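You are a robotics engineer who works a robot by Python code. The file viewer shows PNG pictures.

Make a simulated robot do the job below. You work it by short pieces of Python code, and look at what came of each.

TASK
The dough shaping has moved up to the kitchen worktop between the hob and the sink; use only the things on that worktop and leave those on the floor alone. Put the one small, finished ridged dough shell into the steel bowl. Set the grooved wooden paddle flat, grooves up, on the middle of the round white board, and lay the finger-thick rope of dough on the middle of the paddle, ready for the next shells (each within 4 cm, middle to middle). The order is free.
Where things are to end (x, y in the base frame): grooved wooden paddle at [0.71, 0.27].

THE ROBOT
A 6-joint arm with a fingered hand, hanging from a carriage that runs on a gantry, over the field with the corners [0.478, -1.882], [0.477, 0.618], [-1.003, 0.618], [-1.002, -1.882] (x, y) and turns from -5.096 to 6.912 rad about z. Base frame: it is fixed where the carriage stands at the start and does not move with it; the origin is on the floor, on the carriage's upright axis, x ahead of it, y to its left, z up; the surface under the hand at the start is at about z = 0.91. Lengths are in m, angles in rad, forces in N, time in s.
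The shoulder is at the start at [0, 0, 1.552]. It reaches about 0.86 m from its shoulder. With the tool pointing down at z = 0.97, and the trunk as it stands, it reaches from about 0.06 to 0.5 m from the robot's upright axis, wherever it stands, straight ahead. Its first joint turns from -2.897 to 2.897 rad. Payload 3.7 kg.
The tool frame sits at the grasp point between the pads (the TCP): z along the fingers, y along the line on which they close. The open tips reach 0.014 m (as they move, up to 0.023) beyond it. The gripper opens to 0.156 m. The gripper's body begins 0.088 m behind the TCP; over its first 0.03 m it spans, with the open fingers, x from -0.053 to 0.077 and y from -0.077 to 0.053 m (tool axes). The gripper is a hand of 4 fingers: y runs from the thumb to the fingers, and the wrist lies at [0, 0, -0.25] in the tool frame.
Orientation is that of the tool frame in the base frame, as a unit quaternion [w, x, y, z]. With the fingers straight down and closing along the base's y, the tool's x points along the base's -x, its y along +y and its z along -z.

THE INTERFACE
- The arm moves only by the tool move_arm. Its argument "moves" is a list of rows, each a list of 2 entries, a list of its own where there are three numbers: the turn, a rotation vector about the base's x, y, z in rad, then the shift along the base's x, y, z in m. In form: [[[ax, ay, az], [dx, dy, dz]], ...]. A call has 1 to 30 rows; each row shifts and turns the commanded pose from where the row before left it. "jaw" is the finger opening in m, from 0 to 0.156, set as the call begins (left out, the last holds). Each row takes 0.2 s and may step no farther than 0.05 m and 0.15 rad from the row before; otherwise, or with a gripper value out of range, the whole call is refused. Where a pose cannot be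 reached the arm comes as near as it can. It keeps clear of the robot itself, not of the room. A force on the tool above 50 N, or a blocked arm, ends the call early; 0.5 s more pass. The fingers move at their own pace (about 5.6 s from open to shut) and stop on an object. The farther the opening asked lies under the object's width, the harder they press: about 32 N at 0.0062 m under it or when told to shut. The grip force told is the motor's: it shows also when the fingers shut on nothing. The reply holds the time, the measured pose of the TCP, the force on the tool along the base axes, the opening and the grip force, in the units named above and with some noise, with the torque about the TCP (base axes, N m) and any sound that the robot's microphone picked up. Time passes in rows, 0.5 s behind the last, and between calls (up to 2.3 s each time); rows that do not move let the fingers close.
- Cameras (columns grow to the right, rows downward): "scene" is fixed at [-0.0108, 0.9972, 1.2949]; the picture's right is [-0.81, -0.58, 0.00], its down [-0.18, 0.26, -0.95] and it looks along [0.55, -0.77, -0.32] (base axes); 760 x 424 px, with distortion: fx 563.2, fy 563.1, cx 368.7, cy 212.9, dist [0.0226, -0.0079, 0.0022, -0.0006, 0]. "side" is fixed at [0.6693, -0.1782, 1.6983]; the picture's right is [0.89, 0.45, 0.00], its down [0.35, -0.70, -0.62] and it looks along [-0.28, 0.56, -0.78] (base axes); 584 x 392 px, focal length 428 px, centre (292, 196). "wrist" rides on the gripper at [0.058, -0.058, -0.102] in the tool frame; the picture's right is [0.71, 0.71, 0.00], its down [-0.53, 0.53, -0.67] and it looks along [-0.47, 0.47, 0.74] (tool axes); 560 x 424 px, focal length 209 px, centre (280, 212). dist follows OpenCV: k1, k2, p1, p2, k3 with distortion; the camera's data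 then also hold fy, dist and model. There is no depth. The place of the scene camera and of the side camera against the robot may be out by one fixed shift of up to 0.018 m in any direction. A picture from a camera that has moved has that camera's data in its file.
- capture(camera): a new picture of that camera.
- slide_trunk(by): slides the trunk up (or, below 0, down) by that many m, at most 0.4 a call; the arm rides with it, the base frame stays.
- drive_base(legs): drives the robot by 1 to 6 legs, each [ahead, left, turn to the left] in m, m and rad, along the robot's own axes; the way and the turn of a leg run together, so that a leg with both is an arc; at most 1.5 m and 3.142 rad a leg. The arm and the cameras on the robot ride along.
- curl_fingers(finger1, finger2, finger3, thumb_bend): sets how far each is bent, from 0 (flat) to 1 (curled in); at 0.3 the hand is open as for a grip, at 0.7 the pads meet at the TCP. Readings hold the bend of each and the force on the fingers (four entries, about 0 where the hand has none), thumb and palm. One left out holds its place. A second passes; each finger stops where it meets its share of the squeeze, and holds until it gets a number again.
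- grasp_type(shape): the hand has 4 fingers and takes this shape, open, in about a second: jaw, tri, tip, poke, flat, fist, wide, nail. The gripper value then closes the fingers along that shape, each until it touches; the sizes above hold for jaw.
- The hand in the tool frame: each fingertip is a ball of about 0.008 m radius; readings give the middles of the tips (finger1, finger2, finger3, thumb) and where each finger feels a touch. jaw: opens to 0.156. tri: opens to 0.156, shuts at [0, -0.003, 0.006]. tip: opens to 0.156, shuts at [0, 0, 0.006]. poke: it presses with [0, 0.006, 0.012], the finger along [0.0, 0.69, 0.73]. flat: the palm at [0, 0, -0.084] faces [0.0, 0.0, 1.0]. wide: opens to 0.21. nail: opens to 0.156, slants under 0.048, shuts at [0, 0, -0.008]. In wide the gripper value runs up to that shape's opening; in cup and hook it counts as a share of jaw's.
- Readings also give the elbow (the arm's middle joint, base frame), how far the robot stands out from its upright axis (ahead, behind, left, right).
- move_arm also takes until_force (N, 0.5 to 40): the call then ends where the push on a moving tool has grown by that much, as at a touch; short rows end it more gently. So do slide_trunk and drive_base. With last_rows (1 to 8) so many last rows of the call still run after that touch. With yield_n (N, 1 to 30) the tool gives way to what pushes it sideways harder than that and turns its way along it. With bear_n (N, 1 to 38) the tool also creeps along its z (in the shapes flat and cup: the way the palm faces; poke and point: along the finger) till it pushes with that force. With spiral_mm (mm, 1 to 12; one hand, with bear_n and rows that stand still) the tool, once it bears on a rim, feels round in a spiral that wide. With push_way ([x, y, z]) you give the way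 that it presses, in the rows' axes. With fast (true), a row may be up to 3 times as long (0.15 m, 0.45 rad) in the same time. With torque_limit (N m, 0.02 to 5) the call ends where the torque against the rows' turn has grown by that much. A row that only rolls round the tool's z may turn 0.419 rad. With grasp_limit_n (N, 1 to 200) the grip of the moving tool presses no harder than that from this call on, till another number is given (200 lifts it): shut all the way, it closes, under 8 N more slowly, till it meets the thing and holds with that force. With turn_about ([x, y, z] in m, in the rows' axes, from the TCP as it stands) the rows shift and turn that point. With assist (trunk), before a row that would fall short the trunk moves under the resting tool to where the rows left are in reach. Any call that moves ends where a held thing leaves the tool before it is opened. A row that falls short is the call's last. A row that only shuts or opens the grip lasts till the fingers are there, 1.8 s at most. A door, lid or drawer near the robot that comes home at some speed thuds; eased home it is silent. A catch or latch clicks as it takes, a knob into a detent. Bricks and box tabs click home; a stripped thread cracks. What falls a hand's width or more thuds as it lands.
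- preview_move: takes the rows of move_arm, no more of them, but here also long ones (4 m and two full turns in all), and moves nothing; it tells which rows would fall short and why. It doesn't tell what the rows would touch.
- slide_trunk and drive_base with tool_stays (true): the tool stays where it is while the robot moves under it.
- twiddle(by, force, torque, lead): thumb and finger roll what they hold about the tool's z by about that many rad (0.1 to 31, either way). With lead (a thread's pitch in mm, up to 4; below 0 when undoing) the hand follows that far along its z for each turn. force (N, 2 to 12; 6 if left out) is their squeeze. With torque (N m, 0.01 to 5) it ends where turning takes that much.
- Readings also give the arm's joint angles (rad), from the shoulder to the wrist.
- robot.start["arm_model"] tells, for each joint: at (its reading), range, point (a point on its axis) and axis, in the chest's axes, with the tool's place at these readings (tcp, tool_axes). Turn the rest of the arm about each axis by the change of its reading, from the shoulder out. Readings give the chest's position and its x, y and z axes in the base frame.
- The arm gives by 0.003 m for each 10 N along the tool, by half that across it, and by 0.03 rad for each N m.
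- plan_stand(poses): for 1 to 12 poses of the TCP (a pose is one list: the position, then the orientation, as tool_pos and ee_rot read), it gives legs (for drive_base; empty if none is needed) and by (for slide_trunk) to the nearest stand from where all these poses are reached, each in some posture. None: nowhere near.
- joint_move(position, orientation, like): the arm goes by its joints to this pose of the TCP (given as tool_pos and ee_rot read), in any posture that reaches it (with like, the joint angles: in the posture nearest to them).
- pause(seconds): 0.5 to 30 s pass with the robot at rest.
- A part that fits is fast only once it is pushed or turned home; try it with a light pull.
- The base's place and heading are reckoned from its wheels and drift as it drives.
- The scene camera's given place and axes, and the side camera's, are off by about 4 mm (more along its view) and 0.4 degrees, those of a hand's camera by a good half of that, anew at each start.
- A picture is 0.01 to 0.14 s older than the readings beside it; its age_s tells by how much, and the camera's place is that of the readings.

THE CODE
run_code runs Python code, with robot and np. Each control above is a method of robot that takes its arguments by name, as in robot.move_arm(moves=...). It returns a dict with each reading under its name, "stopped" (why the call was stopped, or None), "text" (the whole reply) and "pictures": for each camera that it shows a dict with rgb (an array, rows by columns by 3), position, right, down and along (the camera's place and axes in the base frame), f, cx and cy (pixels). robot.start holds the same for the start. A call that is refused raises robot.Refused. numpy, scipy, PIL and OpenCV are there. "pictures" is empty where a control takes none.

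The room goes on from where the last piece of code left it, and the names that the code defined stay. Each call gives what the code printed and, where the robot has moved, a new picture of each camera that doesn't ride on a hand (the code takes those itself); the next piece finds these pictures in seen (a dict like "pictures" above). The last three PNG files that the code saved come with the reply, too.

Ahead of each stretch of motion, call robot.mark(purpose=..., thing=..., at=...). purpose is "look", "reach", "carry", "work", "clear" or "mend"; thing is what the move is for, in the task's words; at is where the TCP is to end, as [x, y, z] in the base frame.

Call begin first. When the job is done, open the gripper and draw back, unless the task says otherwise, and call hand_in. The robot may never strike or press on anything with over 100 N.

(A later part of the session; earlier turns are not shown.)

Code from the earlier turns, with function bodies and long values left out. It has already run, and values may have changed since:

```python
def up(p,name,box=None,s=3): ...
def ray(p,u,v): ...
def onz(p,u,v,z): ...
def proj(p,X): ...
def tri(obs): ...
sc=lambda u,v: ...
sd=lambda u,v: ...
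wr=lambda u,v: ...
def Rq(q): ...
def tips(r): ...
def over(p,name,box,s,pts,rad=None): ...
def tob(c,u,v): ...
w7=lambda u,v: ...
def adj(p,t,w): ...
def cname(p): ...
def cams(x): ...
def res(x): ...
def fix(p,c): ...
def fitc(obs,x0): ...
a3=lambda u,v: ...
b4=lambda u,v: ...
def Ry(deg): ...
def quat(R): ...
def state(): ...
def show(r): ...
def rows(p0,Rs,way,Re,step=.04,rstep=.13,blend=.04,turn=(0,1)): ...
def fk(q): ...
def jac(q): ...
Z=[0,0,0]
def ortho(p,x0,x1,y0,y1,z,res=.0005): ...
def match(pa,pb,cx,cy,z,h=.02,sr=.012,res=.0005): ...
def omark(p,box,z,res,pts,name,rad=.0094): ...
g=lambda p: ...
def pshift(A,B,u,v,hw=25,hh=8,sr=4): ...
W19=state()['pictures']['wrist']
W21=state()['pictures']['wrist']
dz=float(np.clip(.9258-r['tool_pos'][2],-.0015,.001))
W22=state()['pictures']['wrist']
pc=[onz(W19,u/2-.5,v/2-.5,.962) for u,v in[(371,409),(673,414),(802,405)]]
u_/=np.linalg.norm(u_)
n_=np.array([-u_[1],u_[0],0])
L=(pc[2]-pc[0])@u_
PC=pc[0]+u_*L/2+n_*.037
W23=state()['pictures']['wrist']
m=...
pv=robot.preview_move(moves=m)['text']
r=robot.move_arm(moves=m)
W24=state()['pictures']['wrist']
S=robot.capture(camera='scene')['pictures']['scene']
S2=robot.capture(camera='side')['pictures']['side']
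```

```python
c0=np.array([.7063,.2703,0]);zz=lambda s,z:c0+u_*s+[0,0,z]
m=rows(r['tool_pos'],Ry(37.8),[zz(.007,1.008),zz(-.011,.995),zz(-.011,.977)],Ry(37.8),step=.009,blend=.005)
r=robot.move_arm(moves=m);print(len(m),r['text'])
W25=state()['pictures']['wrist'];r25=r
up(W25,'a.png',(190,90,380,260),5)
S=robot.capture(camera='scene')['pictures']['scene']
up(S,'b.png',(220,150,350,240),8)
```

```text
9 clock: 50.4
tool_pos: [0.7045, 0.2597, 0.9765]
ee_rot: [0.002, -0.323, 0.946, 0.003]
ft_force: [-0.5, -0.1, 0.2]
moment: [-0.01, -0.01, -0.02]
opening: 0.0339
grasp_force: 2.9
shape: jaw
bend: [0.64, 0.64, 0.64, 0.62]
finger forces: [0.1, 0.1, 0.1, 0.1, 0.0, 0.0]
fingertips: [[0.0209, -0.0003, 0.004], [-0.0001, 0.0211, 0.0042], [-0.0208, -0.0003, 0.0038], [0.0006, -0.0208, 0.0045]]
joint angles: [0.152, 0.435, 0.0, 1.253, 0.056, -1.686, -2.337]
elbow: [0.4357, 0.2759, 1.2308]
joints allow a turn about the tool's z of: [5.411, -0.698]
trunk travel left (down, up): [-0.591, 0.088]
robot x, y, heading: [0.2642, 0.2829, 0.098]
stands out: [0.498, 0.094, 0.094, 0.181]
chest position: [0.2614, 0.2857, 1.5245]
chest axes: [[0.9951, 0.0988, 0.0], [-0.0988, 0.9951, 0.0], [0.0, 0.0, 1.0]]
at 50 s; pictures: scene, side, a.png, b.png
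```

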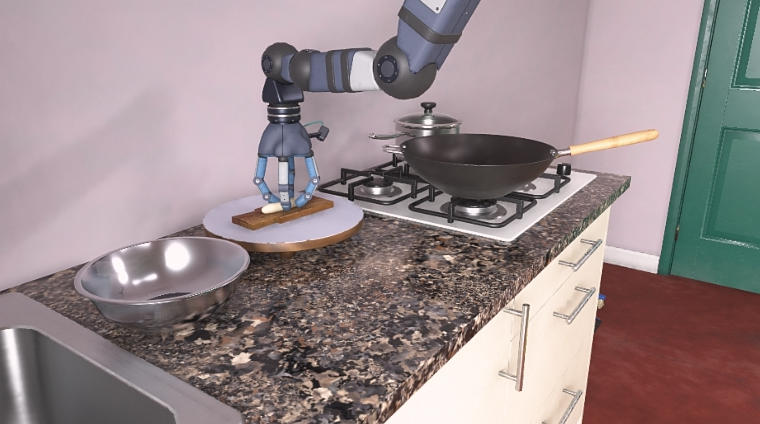

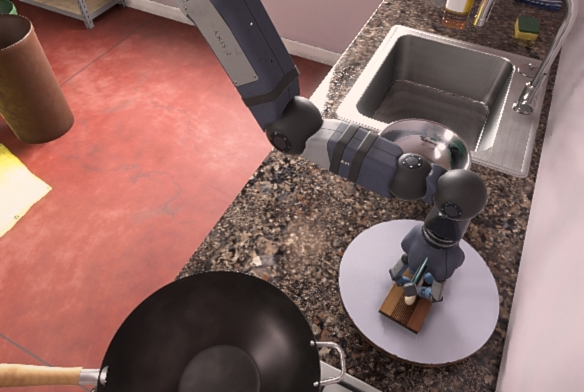

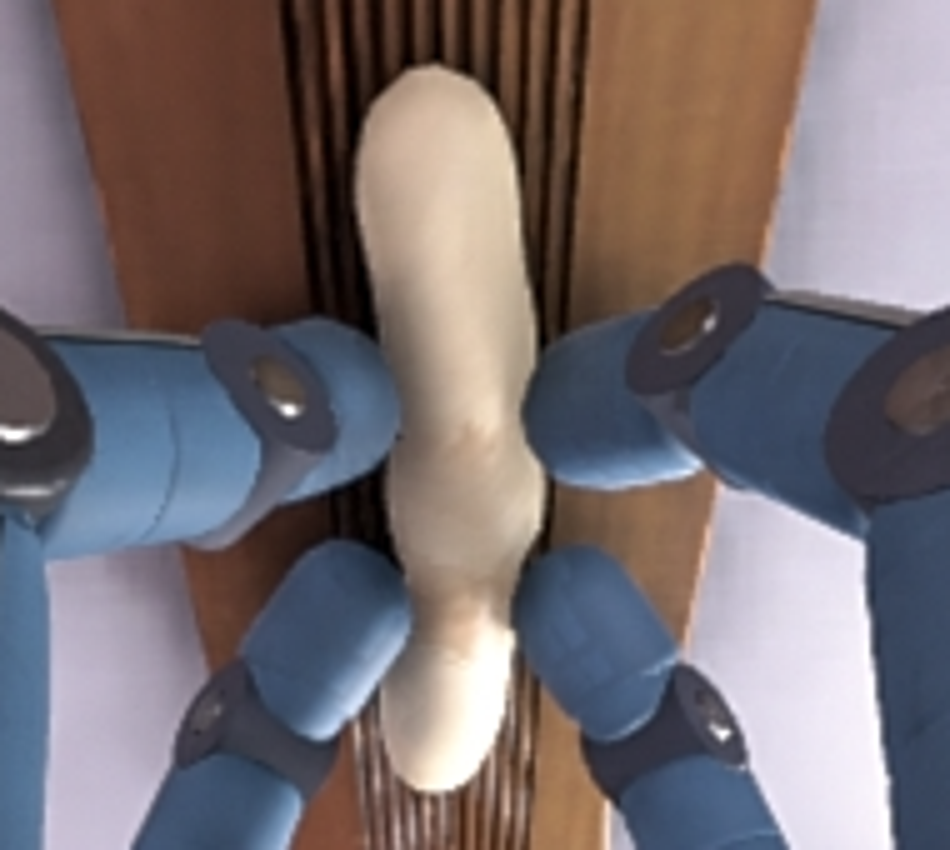

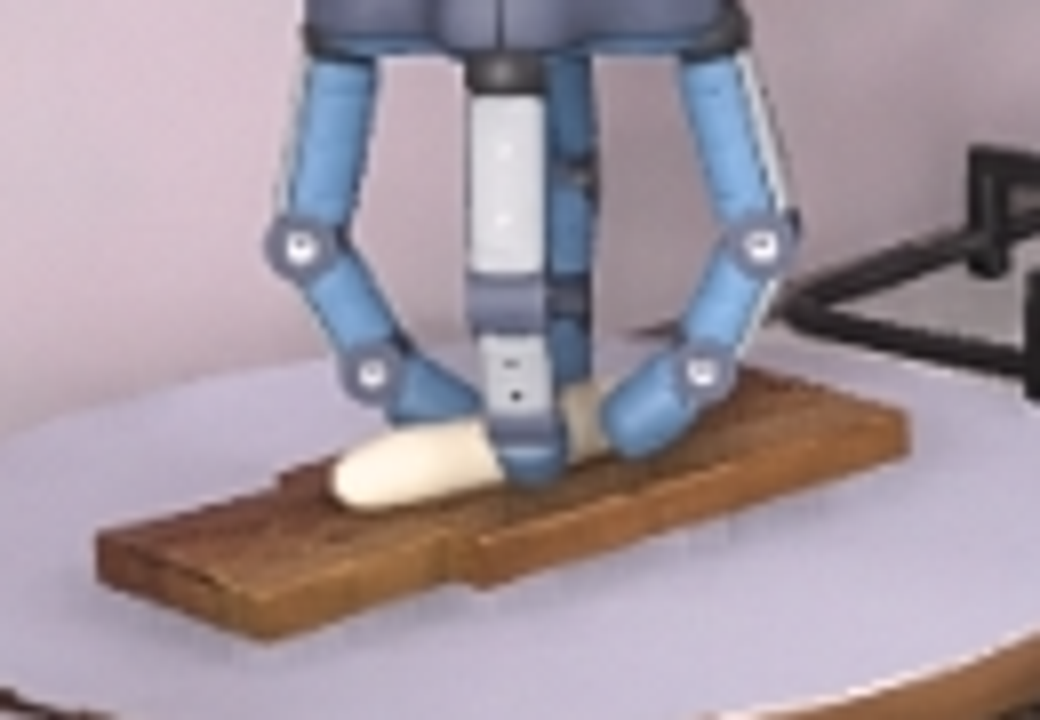

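```python
robot.mark(purpose='clear',thing='rope of dough',at=[.695,.26,1.13])
m=[[Z,[0,0,.001]],[Z,[0,0,.001]],[Z,Z]]+rows([.7045,.2597,.9785],Ry(37.8),[[.7045,.2597,1.02],[.695,.26,1.05]],Ry(37.8),step=.03)
r=robot.move_arm(moves=m,jaw=.07);print(r['tool_pos'],r['opening'],r['stopped'],r['text'][-150:])
if not r['stopped']:
    r=robot.slide_trunk(by=.08);print(r['text'])
W26=state()['pictures']['wrist']
up(W26,'a.png',None,2)
S2=fix(robot.capture(camera='side')['pictures']['side'],'side')
up(S2,'b.png',(320,105,520,375),4)
omark(S2,(.53,.88,.10,.44),.964,.0004,[[.71,.27,0]],'c.png',rad=.04)
E=[onz(S2,*p,.962) for p in[(379,315),(418,333),(452,252),(424,238)]];print('paddle',np.mean(E,0))
```

```text
[0.6958, 0.2596, 1.0506] 0.0711 None s out: [0.5, 0.094, 0.094, 0.18]
chest position: [0.2613, 0.2857, 1.5244]
chest axes: [[0.9951, 0.0988, 0.0], [-0.0988, 0.9951, 0.0], [0.0, 0.0, 1.0]]
clock: 53.7
tool_pos: [0.6956, 0.2599, 1.1284]
ee_rot: [0.002, -0.323, 0.946, 0.003]
ft_force: [-1.0, 0.0, -0.3]
moment: [0.02, -0.02, 0.01]
opening: 0.0711
grasp_force: 0.2
shape: jaw
bend: [0.52, 0.52, 0.52, 0.51]
finger forces: [0.0, 0.0, 0.1, 0.0, 0.0, 0.1]
fingertips: [[0.0427, -0.0009, 0.0057], [0.0, 0.0425, 0.0059], [-0.0427, -0.0007, 0.0064], [0.0002, -0.0427, 0.006]]
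joint angles: [0.161, 0.433, 0.0, 1.527, 0.017, -1.96, -2.306]
elbow: [0.4349, 0.2745, 1.3112]
trunk travel left (down, up): [-0.671, 0.008]
robot x, y, heading: [0.2642, 0.2829, 0.098]
stands out: [0.5, 0.094, 0.094, 0.18]
chest position: [0.2622, 0.286, 1.6047]
chest axes: [[0.9951, 0.0988, 0.0], [-0.0988, 0.9951, 0.0], [0.0, 0.0, 1.0]]
paddle [0.7084 0.2635 0.962 ]
at 54 s; pictures: scene, side, a.png, b.png, c.png
```

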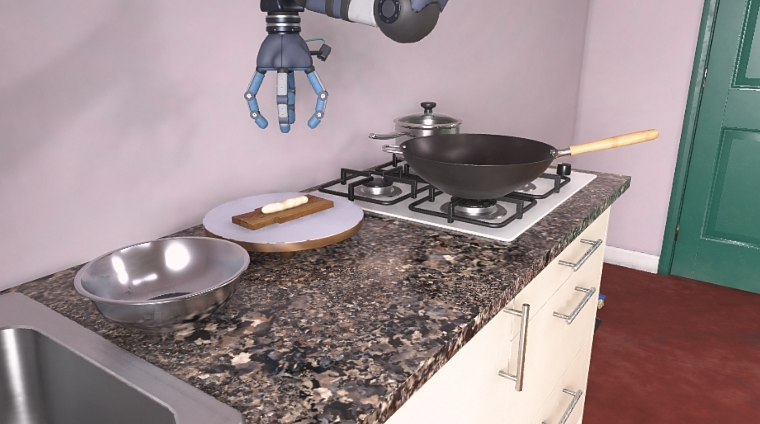

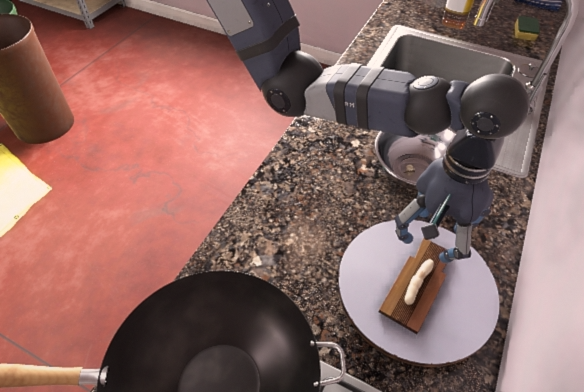

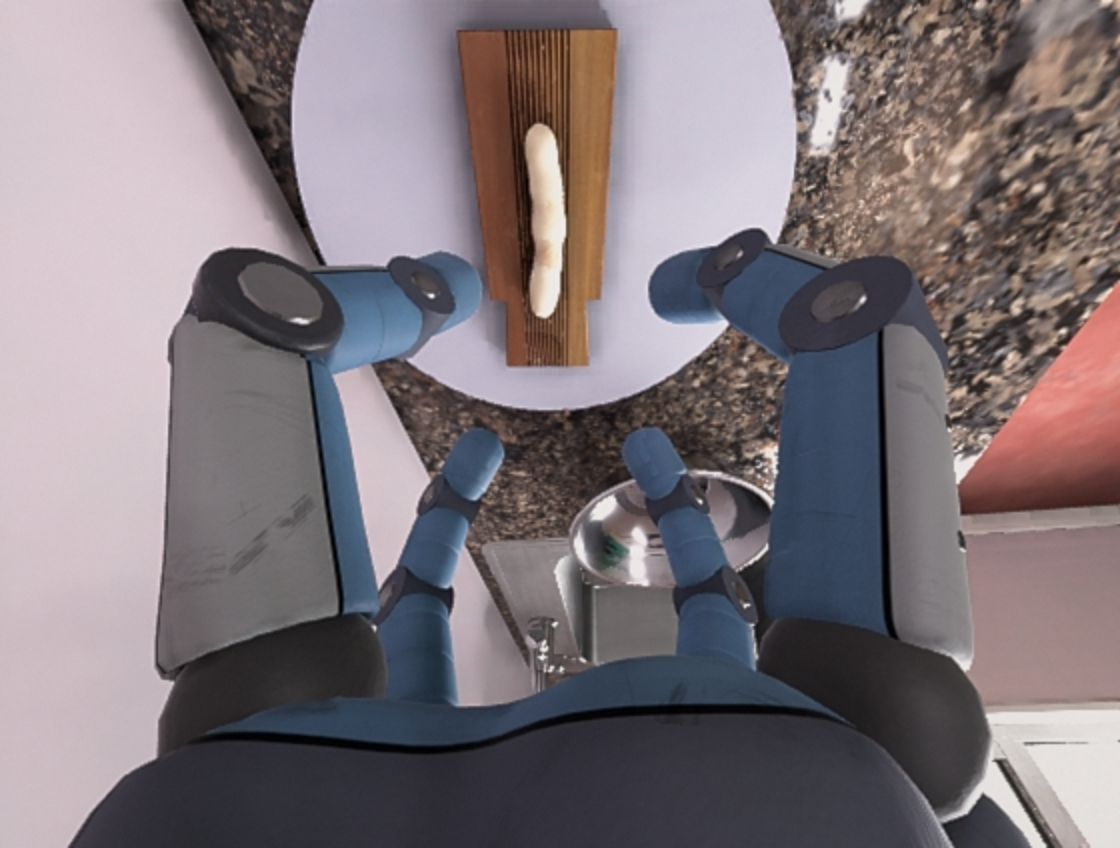

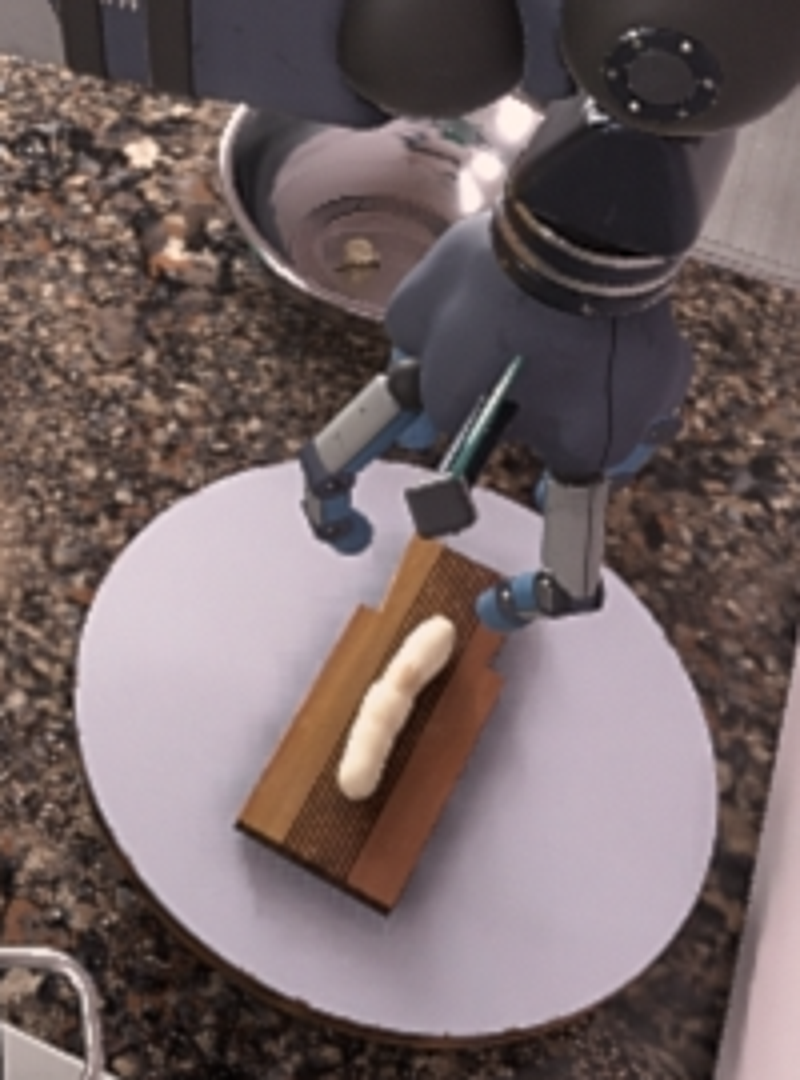

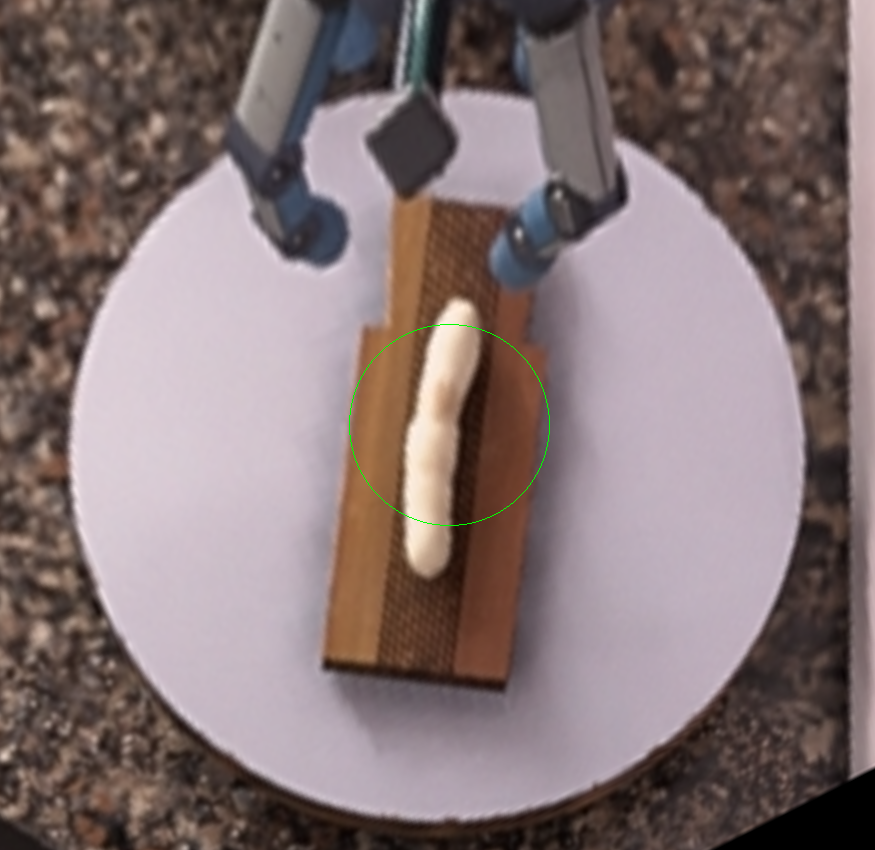

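Request:
hand_in()

```text
Handed in.
```

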